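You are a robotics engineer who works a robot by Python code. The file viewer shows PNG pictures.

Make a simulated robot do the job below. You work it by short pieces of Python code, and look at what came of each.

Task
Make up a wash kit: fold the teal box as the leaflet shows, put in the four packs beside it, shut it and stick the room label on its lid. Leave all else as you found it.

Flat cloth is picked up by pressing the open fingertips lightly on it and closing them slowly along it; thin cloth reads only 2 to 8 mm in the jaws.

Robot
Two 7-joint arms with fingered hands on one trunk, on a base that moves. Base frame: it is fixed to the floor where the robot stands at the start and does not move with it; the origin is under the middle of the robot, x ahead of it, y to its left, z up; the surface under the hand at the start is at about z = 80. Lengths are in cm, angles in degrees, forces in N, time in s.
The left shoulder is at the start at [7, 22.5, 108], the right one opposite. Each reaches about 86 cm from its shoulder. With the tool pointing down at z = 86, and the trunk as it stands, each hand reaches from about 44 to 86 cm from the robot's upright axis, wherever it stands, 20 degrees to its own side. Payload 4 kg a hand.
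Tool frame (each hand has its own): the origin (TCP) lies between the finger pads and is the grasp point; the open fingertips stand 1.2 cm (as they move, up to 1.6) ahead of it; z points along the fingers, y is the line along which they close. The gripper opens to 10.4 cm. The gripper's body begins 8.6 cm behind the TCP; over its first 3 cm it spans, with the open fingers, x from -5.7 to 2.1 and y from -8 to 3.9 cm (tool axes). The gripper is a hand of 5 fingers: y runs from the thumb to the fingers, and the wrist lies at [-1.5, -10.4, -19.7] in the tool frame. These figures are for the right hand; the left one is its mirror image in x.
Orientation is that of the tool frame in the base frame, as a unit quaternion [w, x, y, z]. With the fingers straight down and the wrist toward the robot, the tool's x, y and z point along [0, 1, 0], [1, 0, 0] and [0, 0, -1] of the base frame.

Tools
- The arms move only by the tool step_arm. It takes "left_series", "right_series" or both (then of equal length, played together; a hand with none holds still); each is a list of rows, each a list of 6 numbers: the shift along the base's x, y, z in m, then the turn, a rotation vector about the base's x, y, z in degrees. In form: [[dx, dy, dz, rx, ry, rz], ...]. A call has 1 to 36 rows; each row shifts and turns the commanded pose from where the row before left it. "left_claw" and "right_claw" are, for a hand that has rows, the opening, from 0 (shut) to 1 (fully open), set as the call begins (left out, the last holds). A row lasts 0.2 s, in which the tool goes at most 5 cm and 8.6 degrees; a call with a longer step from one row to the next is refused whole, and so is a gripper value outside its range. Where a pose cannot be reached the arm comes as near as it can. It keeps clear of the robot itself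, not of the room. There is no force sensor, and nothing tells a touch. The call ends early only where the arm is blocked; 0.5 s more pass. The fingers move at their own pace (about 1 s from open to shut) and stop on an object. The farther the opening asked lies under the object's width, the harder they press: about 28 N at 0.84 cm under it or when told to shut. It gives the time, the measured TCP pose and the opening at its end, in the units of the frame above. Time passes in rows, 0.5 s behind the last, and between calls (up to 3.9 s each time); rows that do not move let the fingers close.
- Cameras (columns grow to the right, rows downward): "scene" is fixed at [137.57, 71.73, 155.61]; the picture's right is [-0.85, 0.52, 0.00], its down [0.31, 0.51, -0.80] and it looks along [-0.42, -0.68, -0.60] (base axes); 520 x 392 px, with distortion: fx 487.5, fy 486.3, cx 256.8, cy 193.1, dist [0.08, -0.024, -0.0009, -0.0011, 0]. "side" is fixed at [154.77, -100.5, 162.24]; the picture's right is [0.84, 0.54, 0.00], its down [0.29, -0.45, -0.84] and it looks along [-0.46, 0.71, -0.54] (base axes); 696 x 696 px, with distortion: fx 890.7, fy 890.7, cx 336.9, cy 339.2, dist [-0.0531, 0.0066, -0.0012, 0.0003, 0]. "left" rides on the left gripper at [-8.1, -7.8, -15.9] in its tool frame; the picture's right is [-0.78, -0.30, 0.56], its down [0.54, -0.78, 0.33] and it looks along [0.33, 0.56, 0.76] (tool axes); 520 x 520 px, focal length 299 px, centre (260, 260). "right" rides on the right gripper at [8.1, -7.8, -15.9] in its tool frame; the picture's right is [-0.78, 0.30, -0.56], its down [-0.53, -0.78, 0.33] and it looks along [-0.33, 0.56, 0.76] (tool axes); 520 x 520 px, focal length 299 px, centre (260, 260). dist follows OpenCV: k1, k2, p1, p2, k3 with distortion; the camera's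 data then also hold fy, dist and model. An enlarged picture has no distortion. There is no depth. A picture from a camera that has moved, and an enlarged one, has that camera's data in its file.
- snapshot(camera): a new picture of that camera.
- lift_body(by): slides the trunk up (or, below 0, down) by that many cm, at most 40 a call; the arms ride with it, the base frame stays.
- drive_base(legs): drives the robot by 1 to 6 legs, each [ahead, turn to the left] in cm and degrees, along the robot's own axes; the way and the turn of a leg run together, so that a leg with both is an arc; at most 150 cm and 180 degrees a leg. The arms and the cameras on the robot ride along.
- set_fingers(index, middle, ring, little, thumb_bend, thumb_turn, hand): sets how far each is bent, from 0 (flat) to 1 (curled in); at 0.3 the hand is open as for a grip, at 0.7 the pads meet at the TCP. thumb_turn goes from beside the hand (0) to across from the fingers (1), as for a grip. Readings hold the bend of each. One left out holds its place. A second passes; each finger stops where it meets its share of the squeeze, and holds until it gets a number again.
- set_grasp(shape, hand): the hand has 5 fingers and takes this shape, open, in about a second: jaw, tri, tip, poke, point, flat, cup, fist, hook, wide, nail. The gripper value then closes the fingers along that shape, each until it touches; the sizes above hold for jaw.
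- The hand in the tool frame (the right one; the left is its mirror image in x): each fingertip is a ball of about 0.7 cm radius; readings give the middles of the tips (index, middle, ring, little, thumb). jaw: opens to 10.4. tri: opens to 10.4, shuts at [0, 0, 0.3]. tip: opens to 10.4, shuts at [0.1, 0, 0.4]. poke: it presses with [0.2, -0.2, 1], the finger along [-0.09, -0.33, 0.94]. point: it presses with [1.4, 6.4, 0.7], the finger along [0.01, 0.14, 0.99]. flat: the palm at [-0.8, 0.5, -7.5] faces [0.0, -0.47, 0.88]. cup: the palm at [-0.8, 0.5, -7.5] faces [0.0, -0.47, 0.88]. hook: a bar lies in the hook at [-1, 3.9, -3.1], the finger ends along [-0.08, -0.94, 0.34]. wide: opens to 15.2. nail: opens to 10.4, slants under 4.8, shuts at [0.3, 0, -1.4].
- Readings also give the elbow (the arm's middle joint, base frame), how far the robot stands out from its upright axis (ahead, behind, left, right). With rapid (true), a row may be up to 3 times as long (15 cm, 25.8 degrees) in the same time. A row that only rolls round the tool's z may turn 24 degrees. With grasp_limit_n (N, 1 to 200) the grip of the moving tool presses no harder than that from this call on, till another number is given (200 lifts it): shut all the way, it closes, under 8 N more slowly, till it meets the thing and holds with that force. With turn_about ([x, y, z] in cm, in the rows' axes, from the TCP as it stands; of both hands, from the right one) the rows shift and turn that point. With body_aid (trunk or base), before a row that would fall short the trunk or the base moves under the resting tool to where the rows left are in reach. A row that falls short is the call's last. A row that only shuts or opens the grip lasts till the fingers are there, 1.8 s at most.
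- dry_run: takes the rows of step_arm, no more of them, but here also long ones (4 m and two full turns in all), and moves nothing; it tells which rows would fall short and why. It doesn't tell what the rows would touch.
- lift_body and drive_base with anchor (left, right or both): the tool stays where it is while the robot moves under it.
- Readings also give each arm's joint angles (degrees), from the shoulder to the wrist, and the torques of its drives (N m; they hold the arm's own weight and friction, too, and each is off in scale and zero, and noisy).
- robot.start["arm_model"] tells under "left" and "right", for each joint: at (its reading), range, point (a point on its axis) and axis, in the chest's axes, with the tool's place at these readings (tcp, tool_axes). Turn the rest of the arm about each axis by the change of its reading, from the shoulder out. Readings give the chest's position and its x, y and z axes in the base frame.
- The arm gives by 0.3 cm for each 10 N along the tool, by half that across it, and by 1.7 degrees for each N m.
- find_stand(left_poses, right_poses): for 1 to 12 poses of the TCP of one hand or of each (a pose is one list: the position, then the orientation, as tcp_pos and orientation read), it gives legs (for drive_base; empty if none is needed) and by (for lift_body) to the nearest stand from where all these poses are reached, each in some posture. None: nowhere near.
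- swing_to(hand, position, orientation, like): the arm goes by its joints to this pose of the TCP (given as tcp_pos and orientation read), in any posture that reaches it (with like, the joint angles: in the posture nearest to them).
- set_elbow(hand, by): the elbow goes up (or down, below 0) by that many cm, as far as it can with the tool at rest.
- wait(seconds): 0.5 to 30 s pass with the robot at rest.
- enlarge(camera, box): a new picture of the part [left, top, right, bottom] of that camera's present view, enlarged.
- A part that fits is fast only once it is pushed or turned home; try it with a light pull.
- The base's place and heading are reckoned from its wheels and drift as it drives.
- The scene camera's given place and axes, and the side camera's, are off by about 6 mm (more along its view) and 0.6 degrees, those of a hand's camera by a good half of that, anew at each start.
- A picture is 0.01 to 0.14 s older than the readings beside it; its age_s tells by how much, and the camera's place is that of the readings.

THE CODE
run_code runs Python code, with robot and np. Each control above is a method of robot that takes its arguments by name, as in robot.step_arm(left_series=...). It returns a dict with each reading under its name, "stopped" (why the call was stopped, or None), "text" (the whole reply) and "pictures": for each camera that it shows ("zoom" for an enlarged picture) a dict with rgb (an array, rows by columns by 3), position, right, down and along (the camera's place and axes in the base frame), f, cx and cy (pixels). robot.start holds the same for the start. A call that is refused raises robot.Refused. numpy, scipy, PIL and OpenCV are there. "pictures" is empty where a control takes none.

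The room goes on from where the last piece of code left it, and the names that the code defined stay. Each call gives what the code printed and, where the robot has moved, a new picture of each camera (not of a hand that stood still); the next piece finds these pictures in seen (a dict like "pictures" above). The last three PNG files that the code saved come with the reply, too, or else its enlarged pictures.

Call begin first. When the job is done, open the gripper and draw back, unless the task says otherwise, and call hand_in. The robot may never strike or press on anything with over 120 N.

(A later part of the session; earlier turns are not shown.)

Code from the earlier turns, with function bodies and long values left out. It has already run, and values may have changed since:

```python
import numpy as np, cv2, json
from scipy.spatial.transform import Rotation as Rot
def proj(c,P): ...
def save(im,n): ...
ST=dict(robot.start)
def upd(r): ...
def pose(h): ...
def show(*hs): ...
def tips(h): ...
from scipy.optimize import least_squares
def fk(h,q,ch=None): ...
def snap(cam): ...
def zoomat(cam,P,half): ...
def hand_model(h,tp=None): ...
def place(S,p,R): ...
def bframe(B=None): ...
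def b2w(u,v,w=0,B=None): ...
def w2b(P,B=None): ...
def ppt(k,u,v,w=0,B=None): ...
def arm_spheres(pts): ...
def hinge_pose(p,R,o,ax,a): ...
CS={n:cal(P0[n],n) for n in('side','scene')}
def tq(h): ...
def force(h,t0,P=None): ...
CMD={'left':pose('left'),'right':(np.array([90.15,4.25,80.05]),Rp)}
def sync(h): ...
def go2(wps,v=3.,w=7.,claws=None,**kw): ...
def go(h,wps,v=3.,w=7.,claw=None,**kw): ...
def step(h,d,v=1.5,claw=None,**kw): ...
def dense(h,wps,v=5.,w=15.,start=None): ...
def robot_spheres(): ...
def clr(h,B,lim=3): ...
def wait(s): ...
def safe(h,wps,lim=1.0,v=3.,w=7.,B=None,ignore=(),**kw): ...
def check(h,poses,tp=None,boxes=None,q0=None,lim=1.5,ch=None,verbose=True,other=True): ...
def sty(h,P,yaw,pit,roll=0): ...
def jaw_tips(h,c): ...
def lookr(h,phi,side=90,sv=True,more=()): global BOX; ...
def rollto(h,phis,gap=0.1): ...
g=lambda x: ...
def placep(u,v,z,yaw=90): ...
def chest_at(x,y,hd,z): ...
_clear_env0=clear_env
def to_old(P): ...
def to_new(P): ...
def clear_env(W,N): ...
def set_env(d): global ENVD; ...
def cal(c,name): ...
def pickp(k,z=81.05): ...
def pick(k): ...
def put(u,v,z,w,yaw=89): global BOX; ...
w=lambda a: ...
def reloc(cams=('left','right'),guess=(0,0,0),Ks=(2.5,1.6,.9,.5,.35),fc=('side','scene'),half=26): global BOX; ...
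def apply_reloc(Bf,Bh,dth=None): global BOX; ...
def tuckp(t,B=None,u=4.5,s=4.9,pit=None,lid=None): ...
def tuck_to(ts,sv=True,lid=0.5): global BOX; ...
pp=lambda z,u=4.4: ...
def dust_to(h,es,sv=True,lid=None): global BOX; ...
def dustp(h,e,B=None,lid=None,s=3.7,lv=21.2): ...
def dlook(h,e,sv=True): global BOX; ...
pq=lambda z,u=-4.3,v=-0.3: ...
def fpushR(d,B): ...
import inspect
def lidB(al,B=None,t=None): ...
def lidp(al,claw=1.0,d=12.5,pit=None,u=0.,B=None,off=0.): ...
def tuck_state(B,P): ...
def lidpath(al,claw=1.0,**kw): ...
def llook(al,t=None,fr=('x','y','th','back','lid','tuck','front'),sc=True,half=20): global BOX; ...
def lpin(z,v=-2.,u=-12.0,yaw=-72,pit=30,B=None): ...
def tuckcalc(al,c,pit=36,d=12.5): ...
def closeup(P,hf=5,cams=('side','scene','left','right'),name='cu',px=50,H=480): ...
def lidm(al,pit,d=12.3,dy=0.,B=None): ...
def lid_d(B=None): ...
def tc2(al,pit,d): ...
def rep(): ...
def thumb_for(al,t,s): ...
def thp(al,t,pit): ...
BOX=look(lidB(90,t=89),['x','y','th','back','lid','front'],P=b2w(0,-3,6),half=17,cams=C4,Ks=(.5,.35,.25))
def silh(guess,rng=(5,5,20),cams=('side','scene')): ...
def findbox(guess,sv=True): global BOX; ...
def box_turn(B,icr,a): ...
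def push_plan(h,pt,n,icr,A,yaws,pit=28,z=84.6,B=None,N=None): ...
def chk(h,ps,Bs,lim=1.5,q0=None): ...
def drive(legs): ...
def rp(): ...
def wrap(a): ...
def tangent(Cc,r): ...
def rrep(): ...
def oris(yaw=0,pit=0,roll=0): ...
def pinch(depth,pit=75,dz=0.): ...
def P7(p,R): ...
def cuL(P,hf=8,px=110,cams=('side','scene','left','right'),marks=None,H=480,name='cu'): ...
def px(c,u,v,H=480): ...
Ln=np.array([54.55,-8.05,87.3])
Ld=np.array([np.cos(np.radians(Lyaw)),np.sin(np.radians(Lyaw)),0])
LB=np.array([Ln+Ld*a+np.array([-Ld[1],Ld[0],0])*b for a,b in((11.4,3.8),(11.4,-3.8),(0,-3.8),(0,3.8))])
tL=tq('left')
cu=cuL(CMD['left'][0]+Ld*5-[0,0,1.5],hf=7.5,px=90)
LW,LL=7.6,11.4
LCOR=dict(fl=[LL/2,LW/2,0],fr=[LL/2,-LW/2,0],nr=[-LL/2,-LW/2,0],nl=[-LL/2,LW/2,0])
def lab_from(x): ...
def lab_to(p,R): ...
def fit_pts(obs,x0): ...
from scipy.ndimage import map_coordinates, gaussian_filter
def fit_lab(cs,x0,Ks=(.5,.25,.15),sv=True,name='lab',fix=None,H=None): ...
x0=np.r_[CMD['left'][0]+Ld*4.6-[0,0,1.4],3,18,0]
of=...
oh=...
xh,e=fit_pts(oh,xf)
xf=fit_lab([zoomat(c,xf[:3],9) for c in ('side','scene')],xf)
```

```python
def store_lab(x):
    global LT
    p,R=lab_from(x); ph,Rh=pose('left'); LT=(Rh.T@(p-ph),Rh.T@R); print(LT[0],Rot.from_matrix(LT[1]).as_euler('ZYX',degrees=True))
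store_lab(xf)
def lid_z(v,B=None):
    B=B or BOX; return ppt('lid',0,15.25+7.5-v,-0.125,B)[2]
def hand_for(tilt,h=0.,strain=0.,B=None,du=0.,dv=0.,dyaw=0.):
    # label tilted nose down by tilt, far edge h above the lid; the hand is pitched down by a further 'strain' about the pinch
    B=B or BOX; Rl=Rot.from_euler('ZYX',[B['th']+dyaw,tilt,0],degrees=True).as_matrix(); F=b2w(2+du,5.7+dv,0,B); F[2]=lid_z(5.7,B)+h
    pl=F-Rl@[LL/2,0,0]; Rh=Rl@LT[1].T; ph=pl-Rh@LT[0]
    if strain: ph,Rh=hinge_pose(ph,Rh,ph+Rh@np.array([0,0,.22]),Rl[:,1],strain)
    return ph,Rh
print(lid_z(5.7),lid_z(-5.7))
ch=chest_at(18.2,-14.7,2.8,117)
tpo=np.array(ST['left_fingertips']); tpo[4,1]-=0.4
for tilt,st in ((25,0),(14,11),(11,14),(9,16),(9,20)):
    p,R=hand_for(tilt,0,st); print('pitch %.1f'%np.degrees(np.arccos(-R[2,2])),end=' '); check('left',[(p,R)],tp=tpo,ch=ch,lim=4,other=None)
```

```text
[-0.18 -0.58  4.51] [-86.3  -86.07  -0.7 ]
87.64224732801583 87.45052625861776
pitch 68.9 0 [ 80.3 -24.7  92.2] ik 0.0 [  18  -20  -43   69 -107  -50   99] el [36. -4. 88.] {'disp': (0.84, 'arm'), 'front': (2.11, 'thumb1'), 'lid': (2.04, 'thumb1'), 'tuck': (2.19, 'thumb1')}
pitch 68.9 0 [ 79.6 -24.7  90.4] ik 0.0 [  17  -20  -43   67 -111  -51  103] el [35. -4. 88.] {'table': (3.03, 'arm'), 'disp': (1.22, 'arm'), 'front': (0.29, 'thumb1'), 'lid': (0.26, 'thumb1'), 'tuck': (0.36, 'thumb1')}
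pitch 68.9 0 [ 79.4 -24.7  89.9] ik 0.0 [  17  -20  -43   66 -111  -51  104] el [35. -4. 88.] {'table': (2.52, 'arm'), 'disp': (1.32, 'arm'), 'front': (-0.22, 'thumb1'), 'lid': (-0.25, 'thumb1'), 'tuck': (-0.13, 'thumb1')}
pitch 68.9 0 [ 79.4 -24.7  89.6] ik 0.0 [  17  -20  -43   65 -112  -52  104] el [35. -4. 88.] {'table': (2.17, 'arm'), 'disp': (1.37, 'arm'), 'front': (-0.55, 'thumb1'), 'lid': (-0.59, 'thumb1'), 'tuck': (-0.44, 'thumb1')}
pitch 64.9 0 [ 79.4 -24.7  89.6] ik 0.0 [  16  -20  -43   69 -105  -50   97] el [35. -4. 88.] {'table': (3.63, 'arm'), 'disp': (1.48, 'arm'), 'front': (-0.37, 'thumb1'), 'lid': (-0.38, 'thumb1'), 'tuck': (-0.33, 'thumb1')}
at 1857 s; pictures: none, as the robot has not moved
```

```python
for st in ((18.2,-14.7,2.8,120),(19.0,-16,-9,120),(19.0,-20.5,-7,120),(19.0,-20.5,-7,124),(19.0,-22,-3,122)):
    ch=chest_at(*st); p,R=hand_for(14,0,14); print(st)
    res=check('left',[(p,R)],tp=tpo,ch=ch,lim=5,other=None)
    S,N=hand_model('left',tpo); A,AN=arm_spheres(fk('left',res[0][0],ch)[2]); O=np.vstack([place(S,p,R),A])
    P=b2w(2,4.6,0); P[2]=88.6
    check('right',[sty('right',P,180+45,20)],ch=ch,lim=5,other=O)
```

```text
(18.2, -14.7, 2.8, 120)
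0 [ 79.6 -24.7  90.4] ik 0.0 [  17  -20  -43   63 -109  -52  104] el [35. -4. 91.] {'table': (4.2, 'arm'), 'disp': (1.5, 'arm'), 'front': (0.45, 'thumb1'), 'lid': (0.41, 'thumb1'), 'tuck': (0.5, 'thumb1')}
0 [ 85.1 -29.4  86.4] ik 0.0 [ 32  22 -15  79  60 -57 -38] el [ 45. -48.  95.] {'green': (3.88, 'arm'), 'front': (4.19, 'thumb0'), 'back': (2.29, 'index3'), 'lid': (0.26, 'index3'), 'tuck': (3.78, 'thumb0'), 'ebP': (3.42, 'ring2'), 'efP': (3.91, 'thumb0'), 'dustP': (2.14, 'ring2'), 'sideP': (2.65, 'ring2'), 'topP': (2.3, 'ring2'), 'inP': (2.3, 'ring2'), 'other': (2.54, 'thumb1')}
(19.0, -16, -9, 120)
0 [ 79.6 -24.7  90.4] ik 0.0 [  10  -11  -35   79 -106  -52   98] el [36. -3. 89.] {'table': (4.1, 'arm'), 'disp': (1.06, 'arm'), 'front': (0.45, 'thumb1'), 'lid': (0.41, 'thumb1'), 'tuck': (0.5, 'thumb1')}
0 [ 85.1 -29.4  86.4] ik 0.0 [ 40   8 -23  68  57 -57 -42] el [ 44. -47.  96.] {'front': (4.19, 'thumb0'), 'back': (2.29, 'index3'), 'lid': (0.26, 'index3'), 'tuck': (3.78, 'thumb0'), 'ebP': (3.42, 'ring2'), 'efP': (3.91, 'thumb0'), 'dustP': (2.14, 'ring2'), 'sideP': (2.65, 'ring2'), 'topP': (2.3, 'ring2'), 'inP': (2.3, 'ring2'), 'other': (2.54, 'thumb1')}
(19.0, -20.5, -7, 120)
0 [ 79.6 -24.7  90.4] ik 0.0 [   8   -6  -35   85 -103  -49   97] el [34. -5. 88.] {'table': (3.82, 'arm'), 'disp': (1.6, 'arm'), 'front': (0.45, 'thumb1'), 'lid': (0.41, 'thumb1'), 'tuck': (0.5, 'thumb1')}
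0 [ 85.1 -29.4  86.4] ik 0.0 [ 39   7 -25  71  52 -55 -36] el [ 45. -49.  96.] {'green': (4.56, 'arm'), 'front': (4.19, 'thumb0'), 'back': (2.29, 'index3'), 'lid': (0.26, 'index3'), 'tuck': (3.78, 'thumb0'), 'ebP': (3.42, 'ring2'), 'efP': (3.91, 'thumb0'), 'dustP': (2.14, 'ring2'), 'sideP': (2.65, 'ring2'), 'topP': (2.3, 'ring2'), 'inP': (2.3, 'ring2'), 'other': (2.54, 'thumb1')}
(19.0, -20.5, -7, 124)
0 [ 79.6 -24.7  90.4] ik 0.0 [   9   -6  -36   77 -107  -52  106] el [35. -4. 92.] {'table': (4.2, 'arm'), 'disp': (1.68, 'arm'), 'front': (0.45, 'thumb1'), 'lid': (0.41, 'thumb1'), 'tuck': (0.5, 'thumb1')}
0 [ 85.1 -29.4  86.4] ik 0.0 [ 37   5 -25  65  54 -51 -42] el [ 44. -49.  99.] {'front': (4.19, 'thumb0'), 'back': (2.29, 'index3'), 'lid': (0.26, 'index3'), 'tuck': (3.78, 'thumb0'), 'ebP': (3.42, 'ring2'), 'efP': (3.91, 'thumb0'), 'dustP': (2.14, 'ring2'), 'sideP': (2.65, 'ring2'), 'topP': (2.3, 'ring2'), 'inP': (2.3, 'ring2'), 'other': (2.54, 'thumb1')}
(19.0, -22, -3, 122)
0 [ 79.6 -24.7  90.4] ik 0.0 [   9   -7  -37   80 -106  -48  103] el [34. -5. 90.] {'table': (4.2, 'arm'), 'disp': (2.04, 'arm'), 'front': (0.45, 'thumb1'), 'lid': (0.41, 'thumb1'), 'tuck': (0.5, 'thumb1')}
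0 [ 85.1 -29.4  86.4] ik 0.0 [ 35  10 -24  73  51 -53 -35] el [ 45. -51.  96.] {'front': (4.19, 'thumb0'), 'back': (2.29, 'index3'), 'lid': (0.26, 'index3'), 'tuck': (3.78, 'thumb0'), 'ebP': (3.42, 'ring2'), 'efP': (3.91, 'thumb0'), 'dustP': (2.14, 'ring2'), 'sideP': (2.65, 'ring2'), 'topP': (2.3, 'ring2'), 'inP': (2.3, 'ring2'), 'other': (2.54, 'thumb1')}
at 1857 s; pictures: none, as the robot has not moved
```

```python
src=inspect.getsource(_clear_env0).replace('def clear_env','def _clear_env0').replace("[47,-15.2,79],[61.3,-3.3,88]","[49.4,-15.2,79],[61.3,-3.3,87.4]").replace(",'packs':d_aabb(Q,[66,28.5,79],[96,68,82.3])","")
exec(src)
r=upd(robot.lift_body(by=8)); sync('left'); sync('right')
p,h=rp(); tg=np.array([18.5,-23.5]); d=tg-p; a=np.degrees(np.arctan2(d[1],d[0]))
drive([[0,wrap(a-h)]]); p,h=rp(); L=(tg-p)@np.array([np.cos(np.radians(h)),np.sin(np.radians(h))]); drive([[L,0]]); p,h=rp(); drive([[0,wrap(0-h)]]); show()
```

```text
None [11.11, -14.84, -50.8] []
None [18.33, -23.85, -50.8] []
None [18.63, -23.96, 1.4] []
left [ 62.6  -17.34 103.65] z [ 0.99  0.03 -0.15] y [0.15 0.01 0.99] w 0.0 J [-8.5, 15.1, -48.7, 99.4, -125.0, -60.4, 118.3] el [21.21, 6.2, 102.47]
right [ 66.67 -40.65 104.03] z [ 0.19  0.17 -0.97] y [0.73 0.63 0.26] w 0.04 J [5.9, 36.3, -9.6, 123.4, 50.9, -65.2, -9.9] el [30.87, -65.19, 108.24]
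at 1866 s; pictures: scene, right, left, side
```

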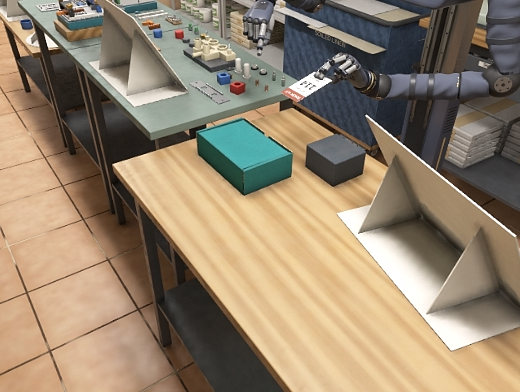

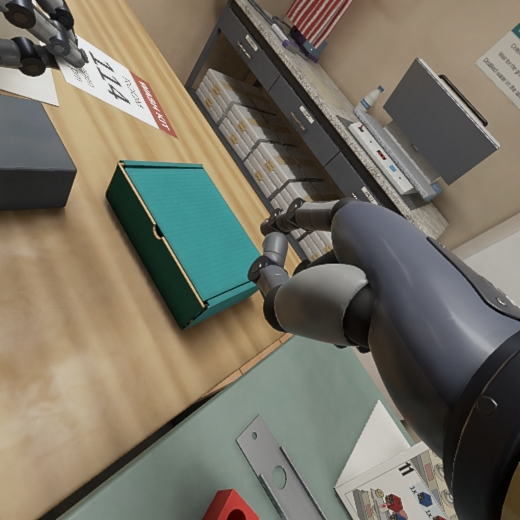

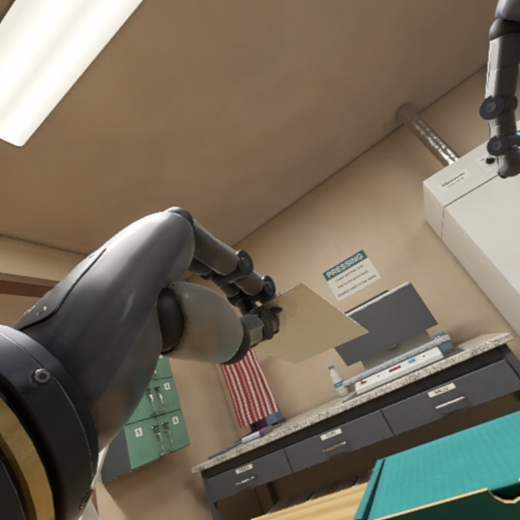

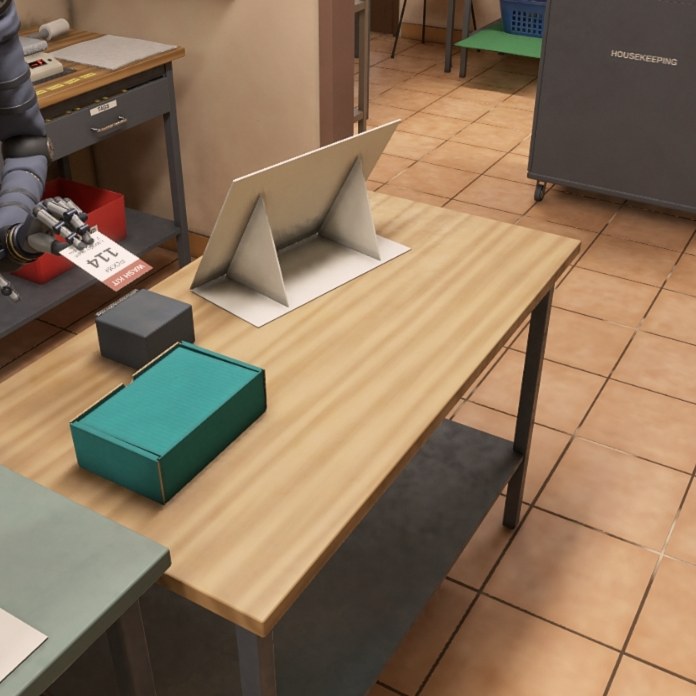

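```python
print(ST['left_fingertips'])
Bf,Bh=reloc(cams=('right',))
def lab_pred():
    ph,Rh=pose('left'); return lab_to(ph+Rh@LT[0],Rh@LT[1])
xp=lab_pred(); print(xp.round(2))
```

```text
[[-0.85, 0.45, 0.38], [0.88, 0.7, 0.4], [2.56, -0.35, -6.53], [3.64, -0.51, -7.02], [0.02, -0.65, 0.2]]
fit {'x': 83.57, 'y': -22.61, 'th': 364.55} n {} med 0.053
fit {'x': 83.48, 'y': -22.49, 'th': 363.63} n {} med 0.042
fit {'x': 83.48, 'y': -22.49, 'th': 363.6} n {} med 0.042
[ 66.97 -17.39 102.39   2.04  12.7    3.02]
at 1866 s; pictures: v.png
```

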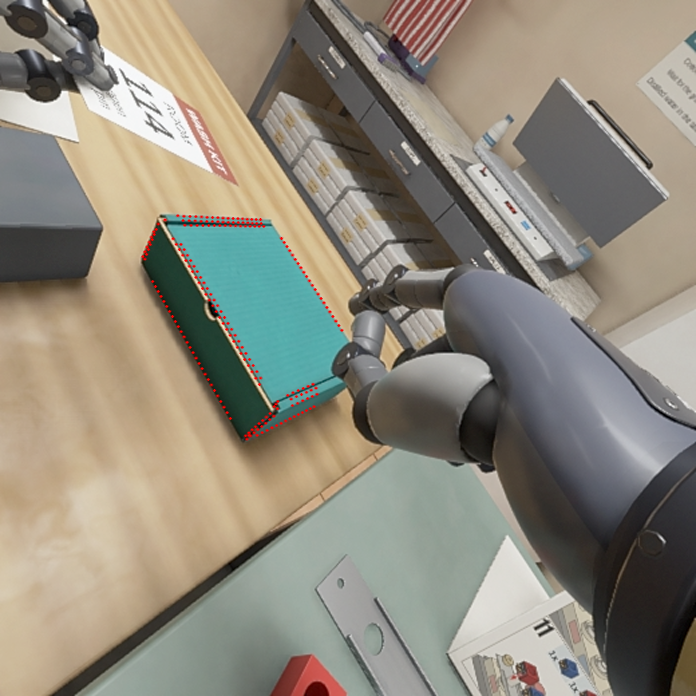

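```python
BOX=dict(Bf)
def labfit(x0=None,Ks=(1.0,.6,.3,.15),sv=True,hf=9,cams=('side','scene'),**kw):
    x0=lab_pred() if x0 is None else x0
    return fit_lab([zoomat(c,x0[:3],hf) for c in cams],x0,Ks=Ks,sv=sv,**kw)
xf=labfit(); print((xf-xp).round(2))
```

```text
lab [ 66.42 -17.34 102.34   2.11  16.26   3.19] n 139 med 0.013
[-0.55  0.05 -0.05  0.07  3.55  0.17]
at 1866 s; pictures: lab.png
```

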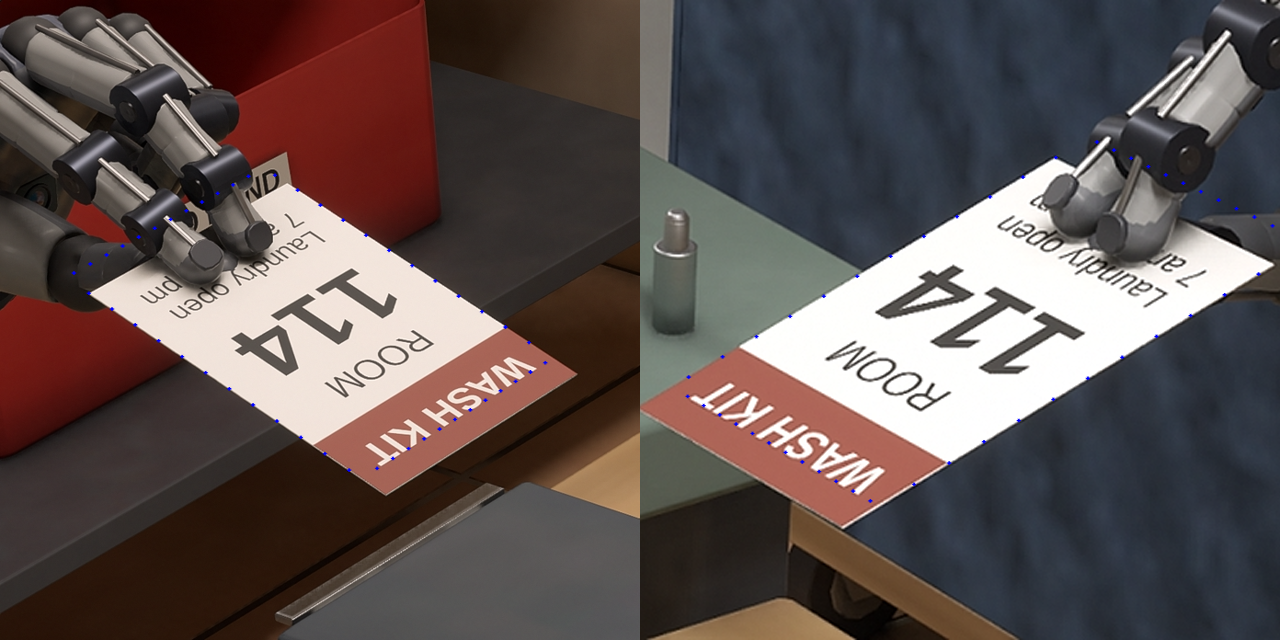

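```python
def lab_score(cs,x):
    p,R=lab_from(x); ks=['fl','fr','nr','nl']; tot=0
    for c in cs:
        if '_g' not in c:
            im=c['rgb'].astype(float); c['_g']=[np.stack([gaussian_filter(im[...,i],1.2,order=o) for i in range(3)]) for o in((0,1),(1,0))]
        for a,b in zip(ks,ks[1:]+ks[:1]):
            A,Bq=np.array(LCOR[a]),np.array(LCOR[b]); uv=proj(c,p+(A+(Bq-A)*np.linspace(.04,.96,30)[:,None])@R.T); t=uv[-1]-uv[0]; t/=np.linalg.norm(t)
            g=sum(np.array([map_coordinates(ch,[uv[:,1],uv[:,0]],order=1) for ch in G])*w for G,w in zip(c['_g'],(-t[1],t[0])))
            tot+=np.minimum(np.linalg.norm(g,axis=0),10).mean()
    return tot
import io,contextlib
def labfit(x0=None,sv=True,hf=9,cams=('side','scene'),sh=(-.6,0,.6,1.2),dt=(0,3),extra=(),**kw):
    x0=lab_pred() if x0 is None else x0; cs=[zoomat(c,x0[:3],hf) for c in cams]+list(extra); R=lab_from(x0)[1]; best=None
    for s in sh:
        for t in dt:
            x1=x0+np.r_[R[:,0]*s-[0,0,t*.08],0,t,0]
            with contextlib.redirect_stdout(io.StringIO()): x=fit_lab(cs,x1,Ks=(.6,.3,.15),sv=False,**kw)
            sc=lab_score(cs,x)
            if best is None or sc>best[0]: best=(sc,x)
    print('score %.1f'%best[0],end=' '); return fit_lab(cs,best[1],Ks=(.15,),sv=sv,**kw)
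xf=labfit(); print((xf-xp).round(2)); LT0=LT
```

```text
score 73.7 lab [ 67.33 -17.3  102.08   2.08  16.39   3.17] n 165 med 0.008
[ 0.36  0.09 -0.31  0.04  3.69  0.15]
at 1866 s; pictures: lab.png
```

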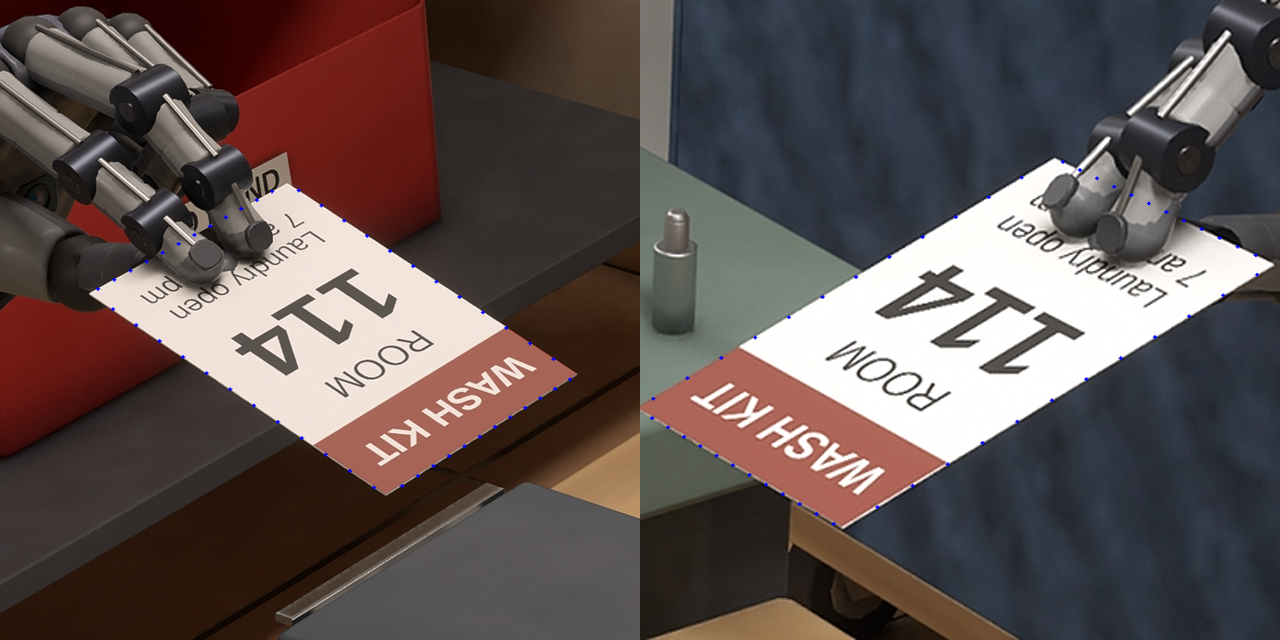

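```python
store_lab(xf)
def nat(pit):  # natural tilt of the label for a given hand pitch
    return 90-pit+np.degrees(np.arctan2(-LT[1][1,0],LT[1][2,0]))
print(nat(69))
p,R=hand_for(nat(69),2.0); pR=sty('right',b2w(9.5,4.6,17.),180+45,20)
w={'left':[(p+[0,0,10],R)],'right':[(pR[0]+[0,0,10],pR[1])]}
chk('left',dense('left',w['left'],5,12),None,lim=4); chk('right',dense('right',w['right'],5,12),None,lim=4)
ch=chest_at(18.63,-23.96,1.4,ST['chest position'][2]-10); check('left',[(p,R)],ch=ch,lim=4,other=None); check('right',[pR],ch=ch,lim=4,other=None);
```

```text
[-0.11 -0.83  4.91] [-87.8  -82.38   0.94]
28.613379564343525
[ 67.  -19.2 104. ] e0.0 [  -4   10  -46   96 -121  -55  115] {}
[ 71.4 -21.  104.3] e0.0 [   1    4  -44   91 -116  -51  112] {}
[ 75.8 -22.9 104.6] e0.0 [   6   -2  -41   85 -113  -48  109] {}
[ 80.1 -24.7 104.9] e0.0 [  12   -8  -38   77 -109  -46  106] {'other': (2.89, 'cam')}
[ 71.4 -39.7 104.2] e0.0 [ 14  33 -13 114  52 -64 -14] {}
[ 76.2 -38.8 104.4] e0.0 [ 22  29 -16 104  54 -63 -19] {}
[ 80.9 -37.8 104.6] e0.0 [ 29  26 -18  93  56 -62 -25] {}
[ 85.7 -36.9 104.8] e0.0 [ 37  21 -19  80  58 -60 -32] {}
0 [ 80.1 -24.7  94.9] ik 0.0 [  12   -7  -39   78 -109  -46  106] el [33. -7. 93.] {}
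0 [ 85.7 -36.9  94.8] ik 0.0 [ 36  20 -18  81  57 -61 -32] el [ 46. -57. 100.] {}
at 1866 s; pictures: none, as the robot has not moved
```

```python
go2(w,v=2.0,w=4)
r=upd(robot.lift_body(by=-8)); sync('left'); sync('right')
go('left',[(p,R)],v=0.8); show(); print(ST['chest position'])
S,N=hand_model('left'); A,AN=arm_spheres(fk('left',ST['left_joint angles'])[2]); print(clear_env(np.vstack([place(S,*pose('left')),A]),np.r_[N,AN]))
xf=labfit(hf=12)
def lab_rel(x,B=None):
    B=B or BOX; p,R=lab_from(x); c={k:w2b(p+R@v,B) for k,v in LCOR.items()}; F=(c['fl']+c['fr'])/2
    print('far mid u %.2f v %.2f | dyaw %.2f tilt %.1f roll %.1f'%(F[0],F[1],wrap(x[3]-B['th']),x[4],x[5]),'heights',{k:round(v[2]+B['z']-lid_z(v[1],B),2) for k,v in c.items()},'centre',w2b(p,B).round(2)); return F
lab_rel(xf)
```

```text
left [ 80.09 -25.01  94.66] z [ 0.93  0.08 -0.36] y [0.35 0.08 0.93] w 0.0 J [19.9, -1.3, -52.7, 72.8, -96.5, -58.2, 107.5] el [37.12, -2.77, 95.85]
right [ 85.73 -36.94  97.03] z [ 0.24  0.24 -0.94] y [0.67 0.66 0.34] w 0.04 J [37.5, 22.1, -20.2, 80.1, 58.9, -59.4, -31.2] el [46.47, -57.18, 103.03]
[18.33, -23.53, 126.58]
{'table': (7.42, 'arm'), 'apron': (10.29, 'arm'), 'green': (9.18, 'cam'), 'gleaf': (26.33, 'cam'), 'disp': (4.33, 'arm'), 'leaf': (16.55, 'arm')}
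score 72.5 lab [ 84.45 -24.38  92.23   4.43  29.     0.3 ] n 153 med 0.008
far mid u 1.85 v 5.72 | dyaw -0.11 tilt 29.0 roll 0.3 heights {'fl': np.float64(1.84), 'fr': np.float64(1.8), 'nr': np.float64(7.5), 'nl': np.float64(7.53)} centre [ 1.84  0.74 12.23]
at 1873 s; pictures: scene, right, left, side, lab.png
```

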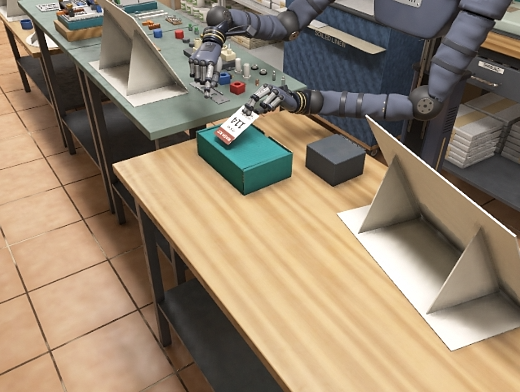

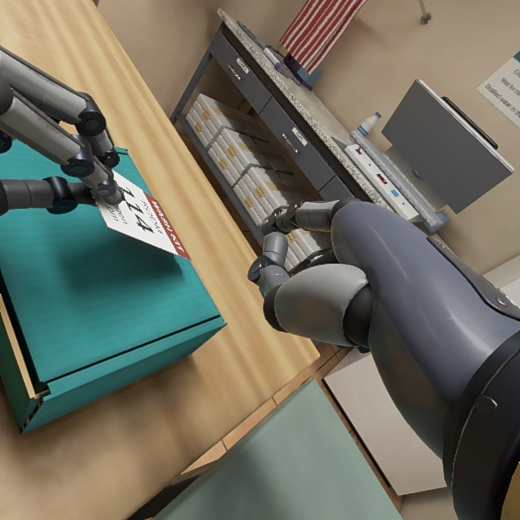

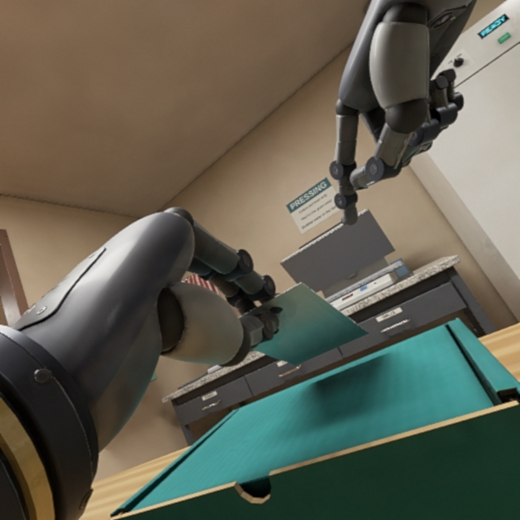

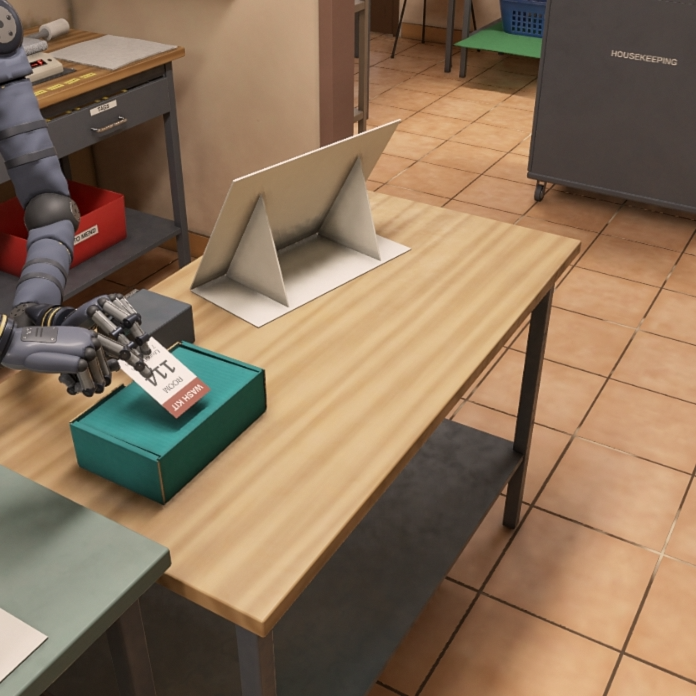

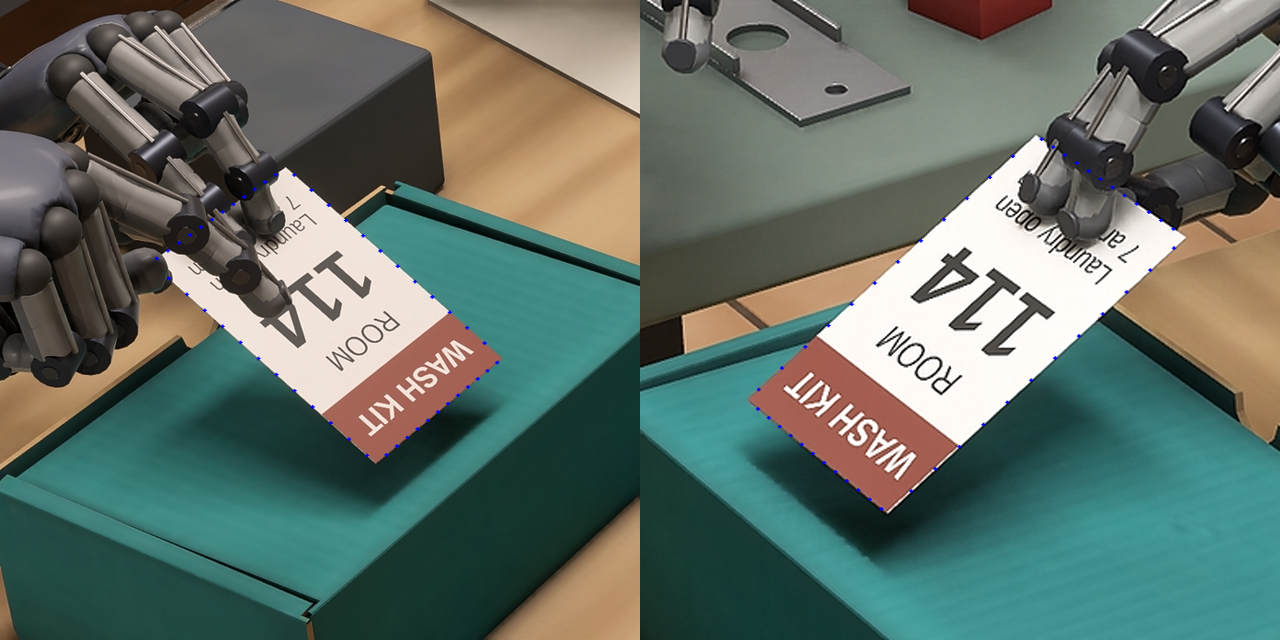

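```python
def toplook(z=7.62,cams=('side','scene'),s=34,lab=True,name='top',B=None):
    B=B or BOX; C,M=bframe(B); ims=[]
    us=np.arange(-14,14,1/s); vs=np.arange(9.5,-10,-1/s); U,V=np.meshgrid(us,vs); P=(C+[0,0,z])+U[...,None]*M[:,0]+V[...,None]*M[:,1]
    for cam in cams:
        c=zoomat(cam,C+[0,0,z],16) if cam in CS else snap(cam); uv=proj(c,P.reshape(-1,3)).reshape(*U.shape,2).astype(np.float32)
        im=cv2.remap(c['rgb'],uv[...,0],uv[...,1],cv2.INTER_CUBIC); im=(255*(im/255.)**0.8).astype(np.uint8)
        def pt(u,v): return (int((u+14)*s),int((9.5-v)*s))
        cv2.rectangle(im,pt(-12.28,7.83),pt(12.28,-7.83),(255,0,0),1)
        if lab: cv2.rectangle(im,pt(2-3.8,5.7),pt(2+3.8,-5.7),(255,255,0),1)
        ims.append(im)
    save(np.hstack(ims),name); return ims
toplook();
```

```text
at 1873 s; pictures: top.png
```

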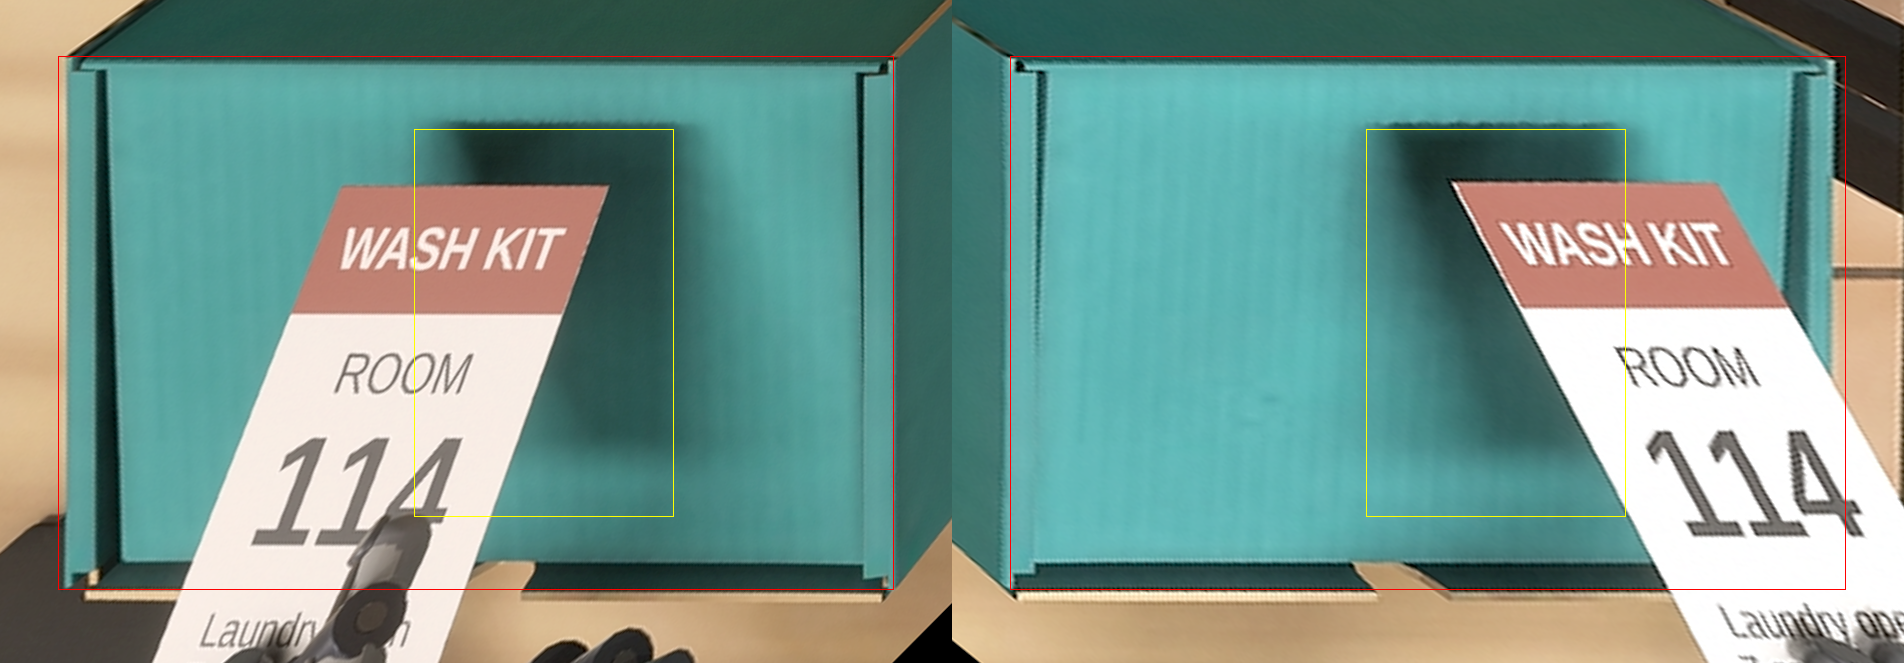

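```python
store_lab(xf); t_n=xf[4]
def lid_z(v,B=None): return 87.52-(5.7-v)*0.03
# offset between commanded and measured pose
pm,Rm=pose('left'); dP=CMD['left'][0]-pm; dR=CMD['left'][1]@Rm.T
def hf_(t,h=0.,**kw):
    p,R=hand_for(t,h,t_n-t,**kw); return p+dP,dR@R
tL=tq('left')
go('left',[hf_(t_n,0.5),hf_(t_n,0.0),hf_(24,0),hf_(19,0)],v=0.4); print(force('left',tL).round(1),ST['left_fingertips'])
F=b2w(2,5.7,0); F[2]=lid_z(5.7)
def lab_at(t):
    Rl=Rot.from_euler('ZYX',[BOX['th']-360,t,0],degrees=True).as_matrix(); return lab_to(F-Rl@[LL/2,0,0],Rl)
xf=labfit(lab_at(19),hf=11,sh=(-.5,0,.5),dt=(0,)); lab_rel(xf)
S,N=hand_model('left'); A,AN=arm_spheres(fk('left',ST['left_joint angles'])[2]); print(clear_env(np.vstack([place(S,*pose('left')),A]),np.r_[N,AN]))
```

```text
[ 0.28 -0.69  4.98] [-90.44 -81.91   3.6 ]
[ 0.8 -0.7 -0.1] [[-0.93, 0.51, 0.38], [0.88, 0.55, 0.43], [2.56, -0.35, -6.53], [3.64, -0.51, -7.02], [-0.04, -0.56, 0.2]]
score 74.4 lab [ 83.87 -24.49  89.36   4.62  18.92   0.07] n 163 med 0.011
far mid u 1.89 v 5.55 | dyaw 0.08 tilt 18.9 roll 0.1 heights {'fl': np.float64(-0.0), 'fr': np.float64(-0.01), 'nr': np.float64(4.01), 'nl': np.float64(4.02)} centre [1.9  0.15 9.36]
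{'table': (3.66, 'arm'), 'apron': (6.53, 'arm'), 'green': (7.09, 'cam'), 'gleaf': (26.59, 'cam'), 'disp': (3.52, 'arm'), 'leaf': (16.22, 'arm')}
at 1876 s; pictures: scene, left, side, lab.png
```

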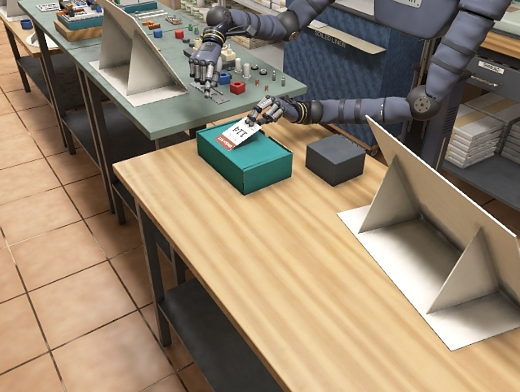

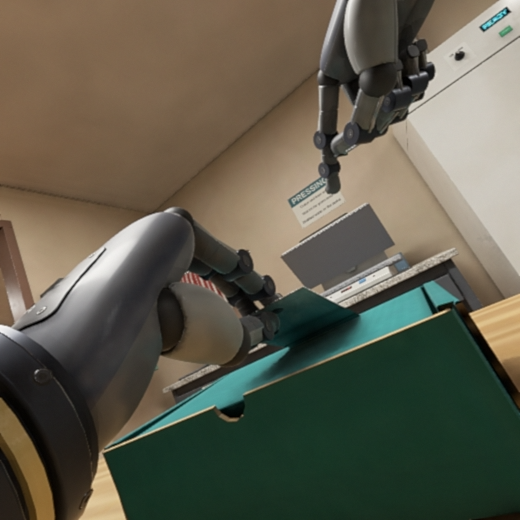

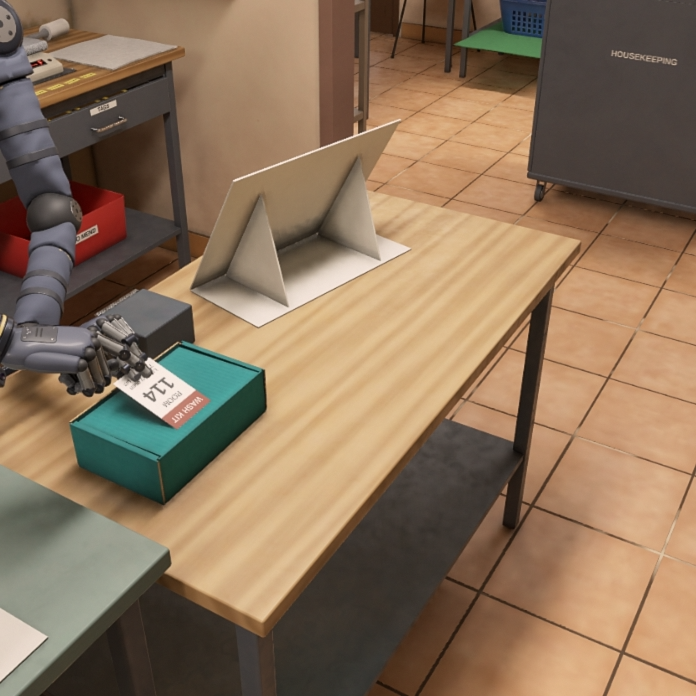

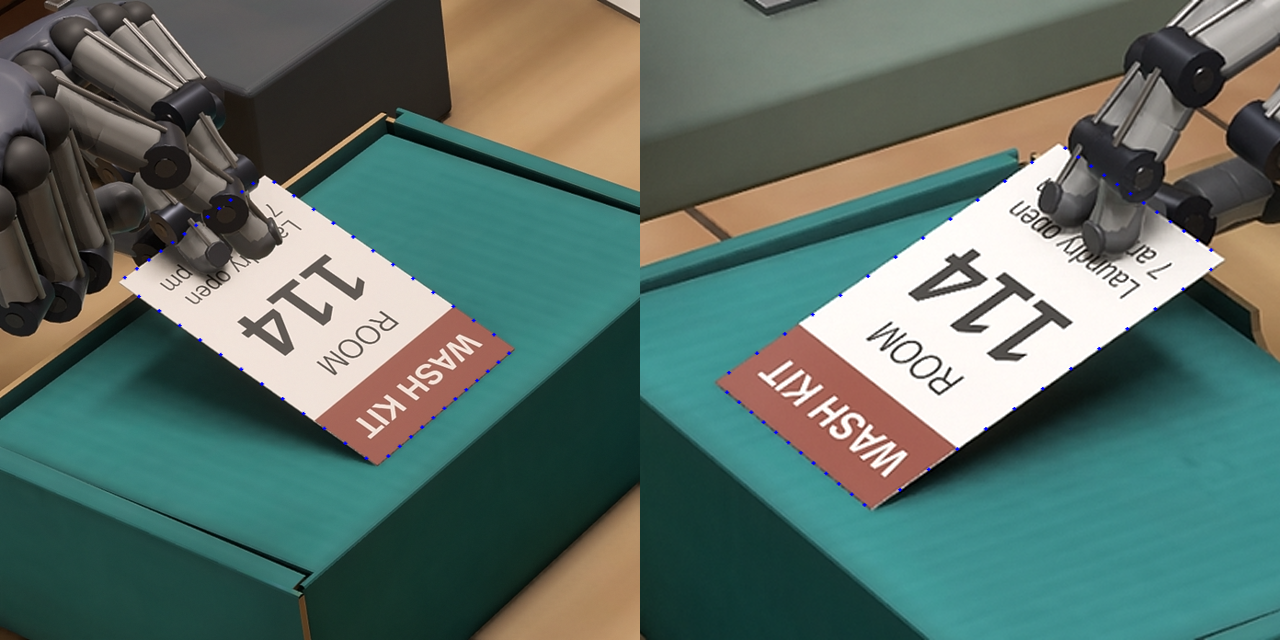

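```python
go('left',[hf_(16.5,0,du=.08,dv=.15),hf_(14,0,du=.1,dv=.25)],v=0.3); print(force('left',tL).round(1),ST['left_fingertips'])
xf=labfit(lab_at(14),hf=11,sh=(-.5,0,.5),dt=(0,),sv=False); lab_rel(xf)
S,N=hand_model('left'); A,AN=arm_spheres(fk('left',ST['left_joint angles'])[2]); print(clear_env(np.vstack([place(S,*pose('left')),A]),np.r_[N,AN]),clr('left',BOX))
cu=cuL(b2w(2,-6.5,8.5),hf=5,px=75)
```

```text
[ 0.4 -0.6 -0.5] [[-0.93, 0.51, 0.38], [0.88, 0.55, 0.43], [2.56, -0.35, -6.53], [3.64, -0.51, -7.02], [0.0, -0.6, 0.26]]
score 75.4 lab [ 84.05 -24.54  88.91   4.37  14.1    0.1 ] n 162 med 0.011
far mid u 1.98 v 5.85 | dyaw -0.17 tilt 14.1 roll 0.1 heights {'fl': np.float64(-0.0), 'fr': np.float64(-0.01), 'nr': np.float64(3.1), 'nl': np.float64(3.11)} centre [1.96 0.32 8.91]
{'table': (2.77, 'arm'), 'apron': (5.64, 'arm'), 'green': (6.57, 'cam'), 'gleaf': (26.45, 'cam'), 'disp': (3.35, 'arm'), 'leaf': (16.31, 'arm')} {'front': (0.5, 'thumb1'), 'lid': (0.5, 'thumb1'), 'tuck': (0.59, 'thumb1')}
at 1877 s; pictures: scene, left, side, cu.png
```

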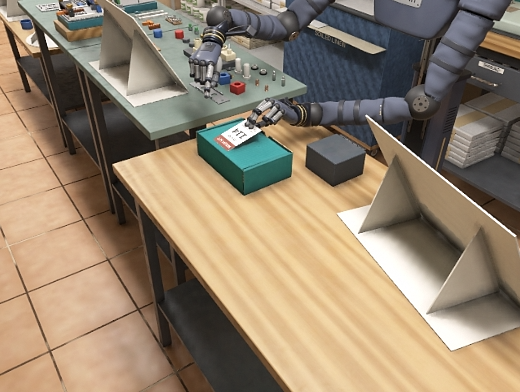

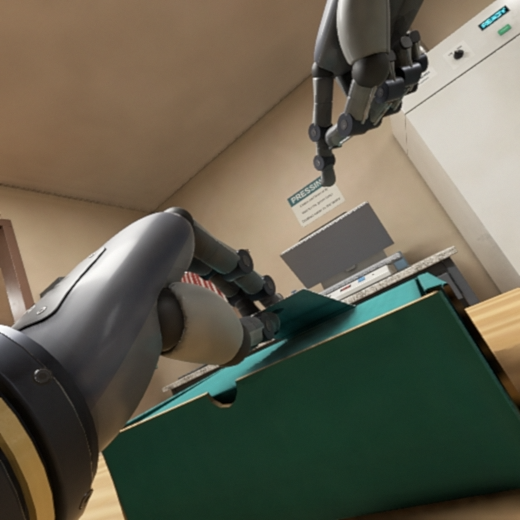

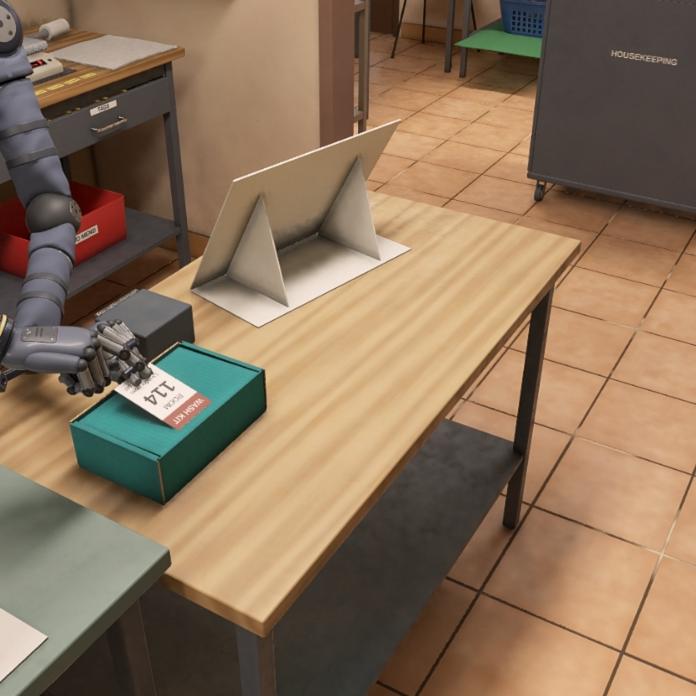

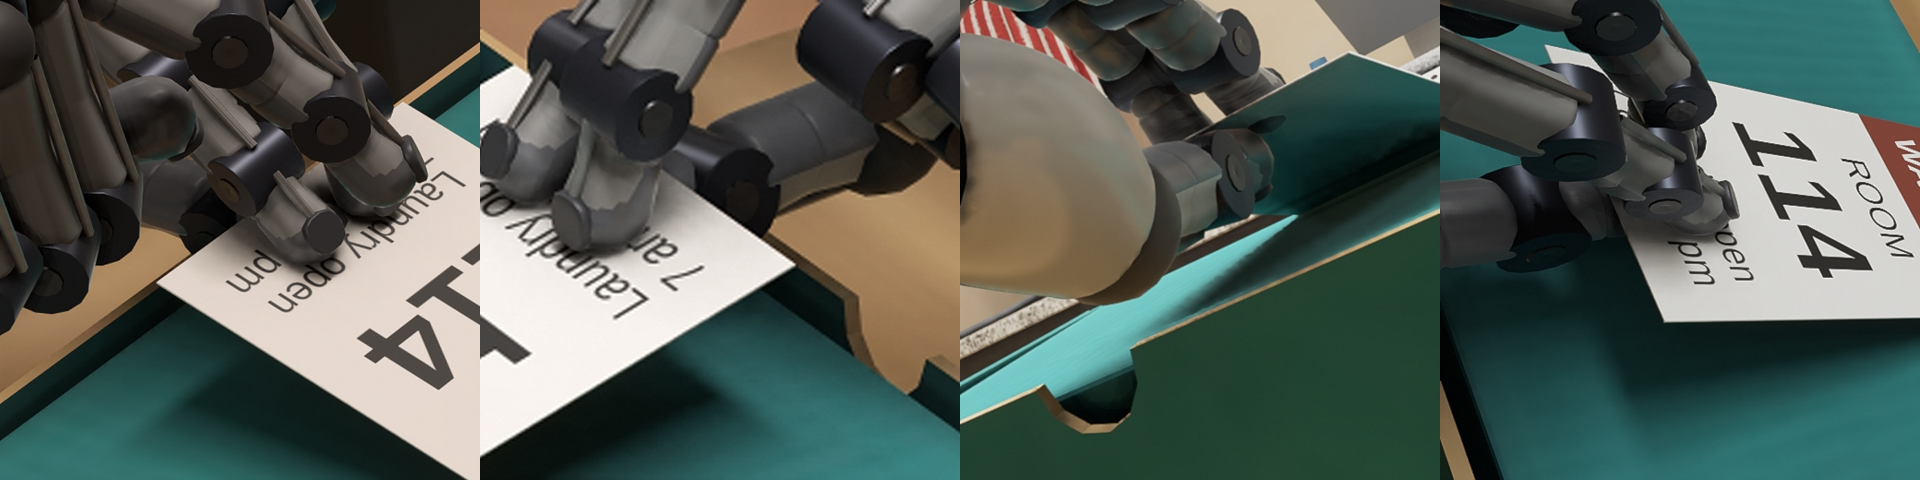

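```python
go('left',[hf_(11,0,du=.12,dv=.12)],v=0.3); print(force('left',tL).round(1))
xf=labfit(lab_at(11),hf=11,sh=(-.5,0,.5),dt=(0,),sv=False); lab_rel(xf)
def rtip(u,v,z,yaw=55,pit=16):
    P=b2w(u,v,0); P[2]=z; return sty('right',P,180+yaw,pit)
wps=[rtip(4,4.9,92),rtip(2,4.9,89.3)]
chk('right',dense('right',wps,3,10),None,lim=4)
safe('right',wps,lim=0.5,v=1.2,w=4); print(w2b(tips('right')[0]))
cu=cuL(b2w(2,4.9,8),hf=5,px=75,marks=[tips('right')[0]])
```

```text
[-0.8 -1.   0. ]
score 76.4 lab [ 83.81 -24.6   88.58   4.66  10.81   0.06] n 163 med 0.010
far mid u 1.99 v 5.68 | dyaw 0.12 tilt 10.8 roll 0.1 heights {'fl': np.float64(-0.0), 'fr': np.float64(-0.01), 'nr': np.float64(2.46), 'nl': np.float64(2.47)} centre [2.   0.08 8.58]
[ 86.  -35.3  94.8] e0.0 [ 39  20 -22  75  60 -59 -36] {}
[ 86.2 -33.6  92.5] e0.0 [ 40  17 -24  70  62 -59 -41] {}
[ 86.4 -32.   90.3] e0.0 [ 42  15 -25  63  64 -58 -47] {'lid': (3.65, 'index3')}
[ 86.3 -31.   88.9] e0.0 [ 41  13 -25  61  63 -56 -48] {'back': (3.23, 'index3'), 'lid': (2.3, 'index3')}
[ 86.3 -30.   87.6] e0.0 [ 41  12 -26  60  63 -55 -49] {'back': (2.34, 'index3'), 'lid': (0.95, 'index3'), 'sideP': (3.55, 'ring2'), 'topP': (3.32, 'ring2'), 'other': (3.84, 'thumb1')}
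[1.82 4.78 9.32]
at 1881 s; pictures: scene, right, left, side, cu.png
```

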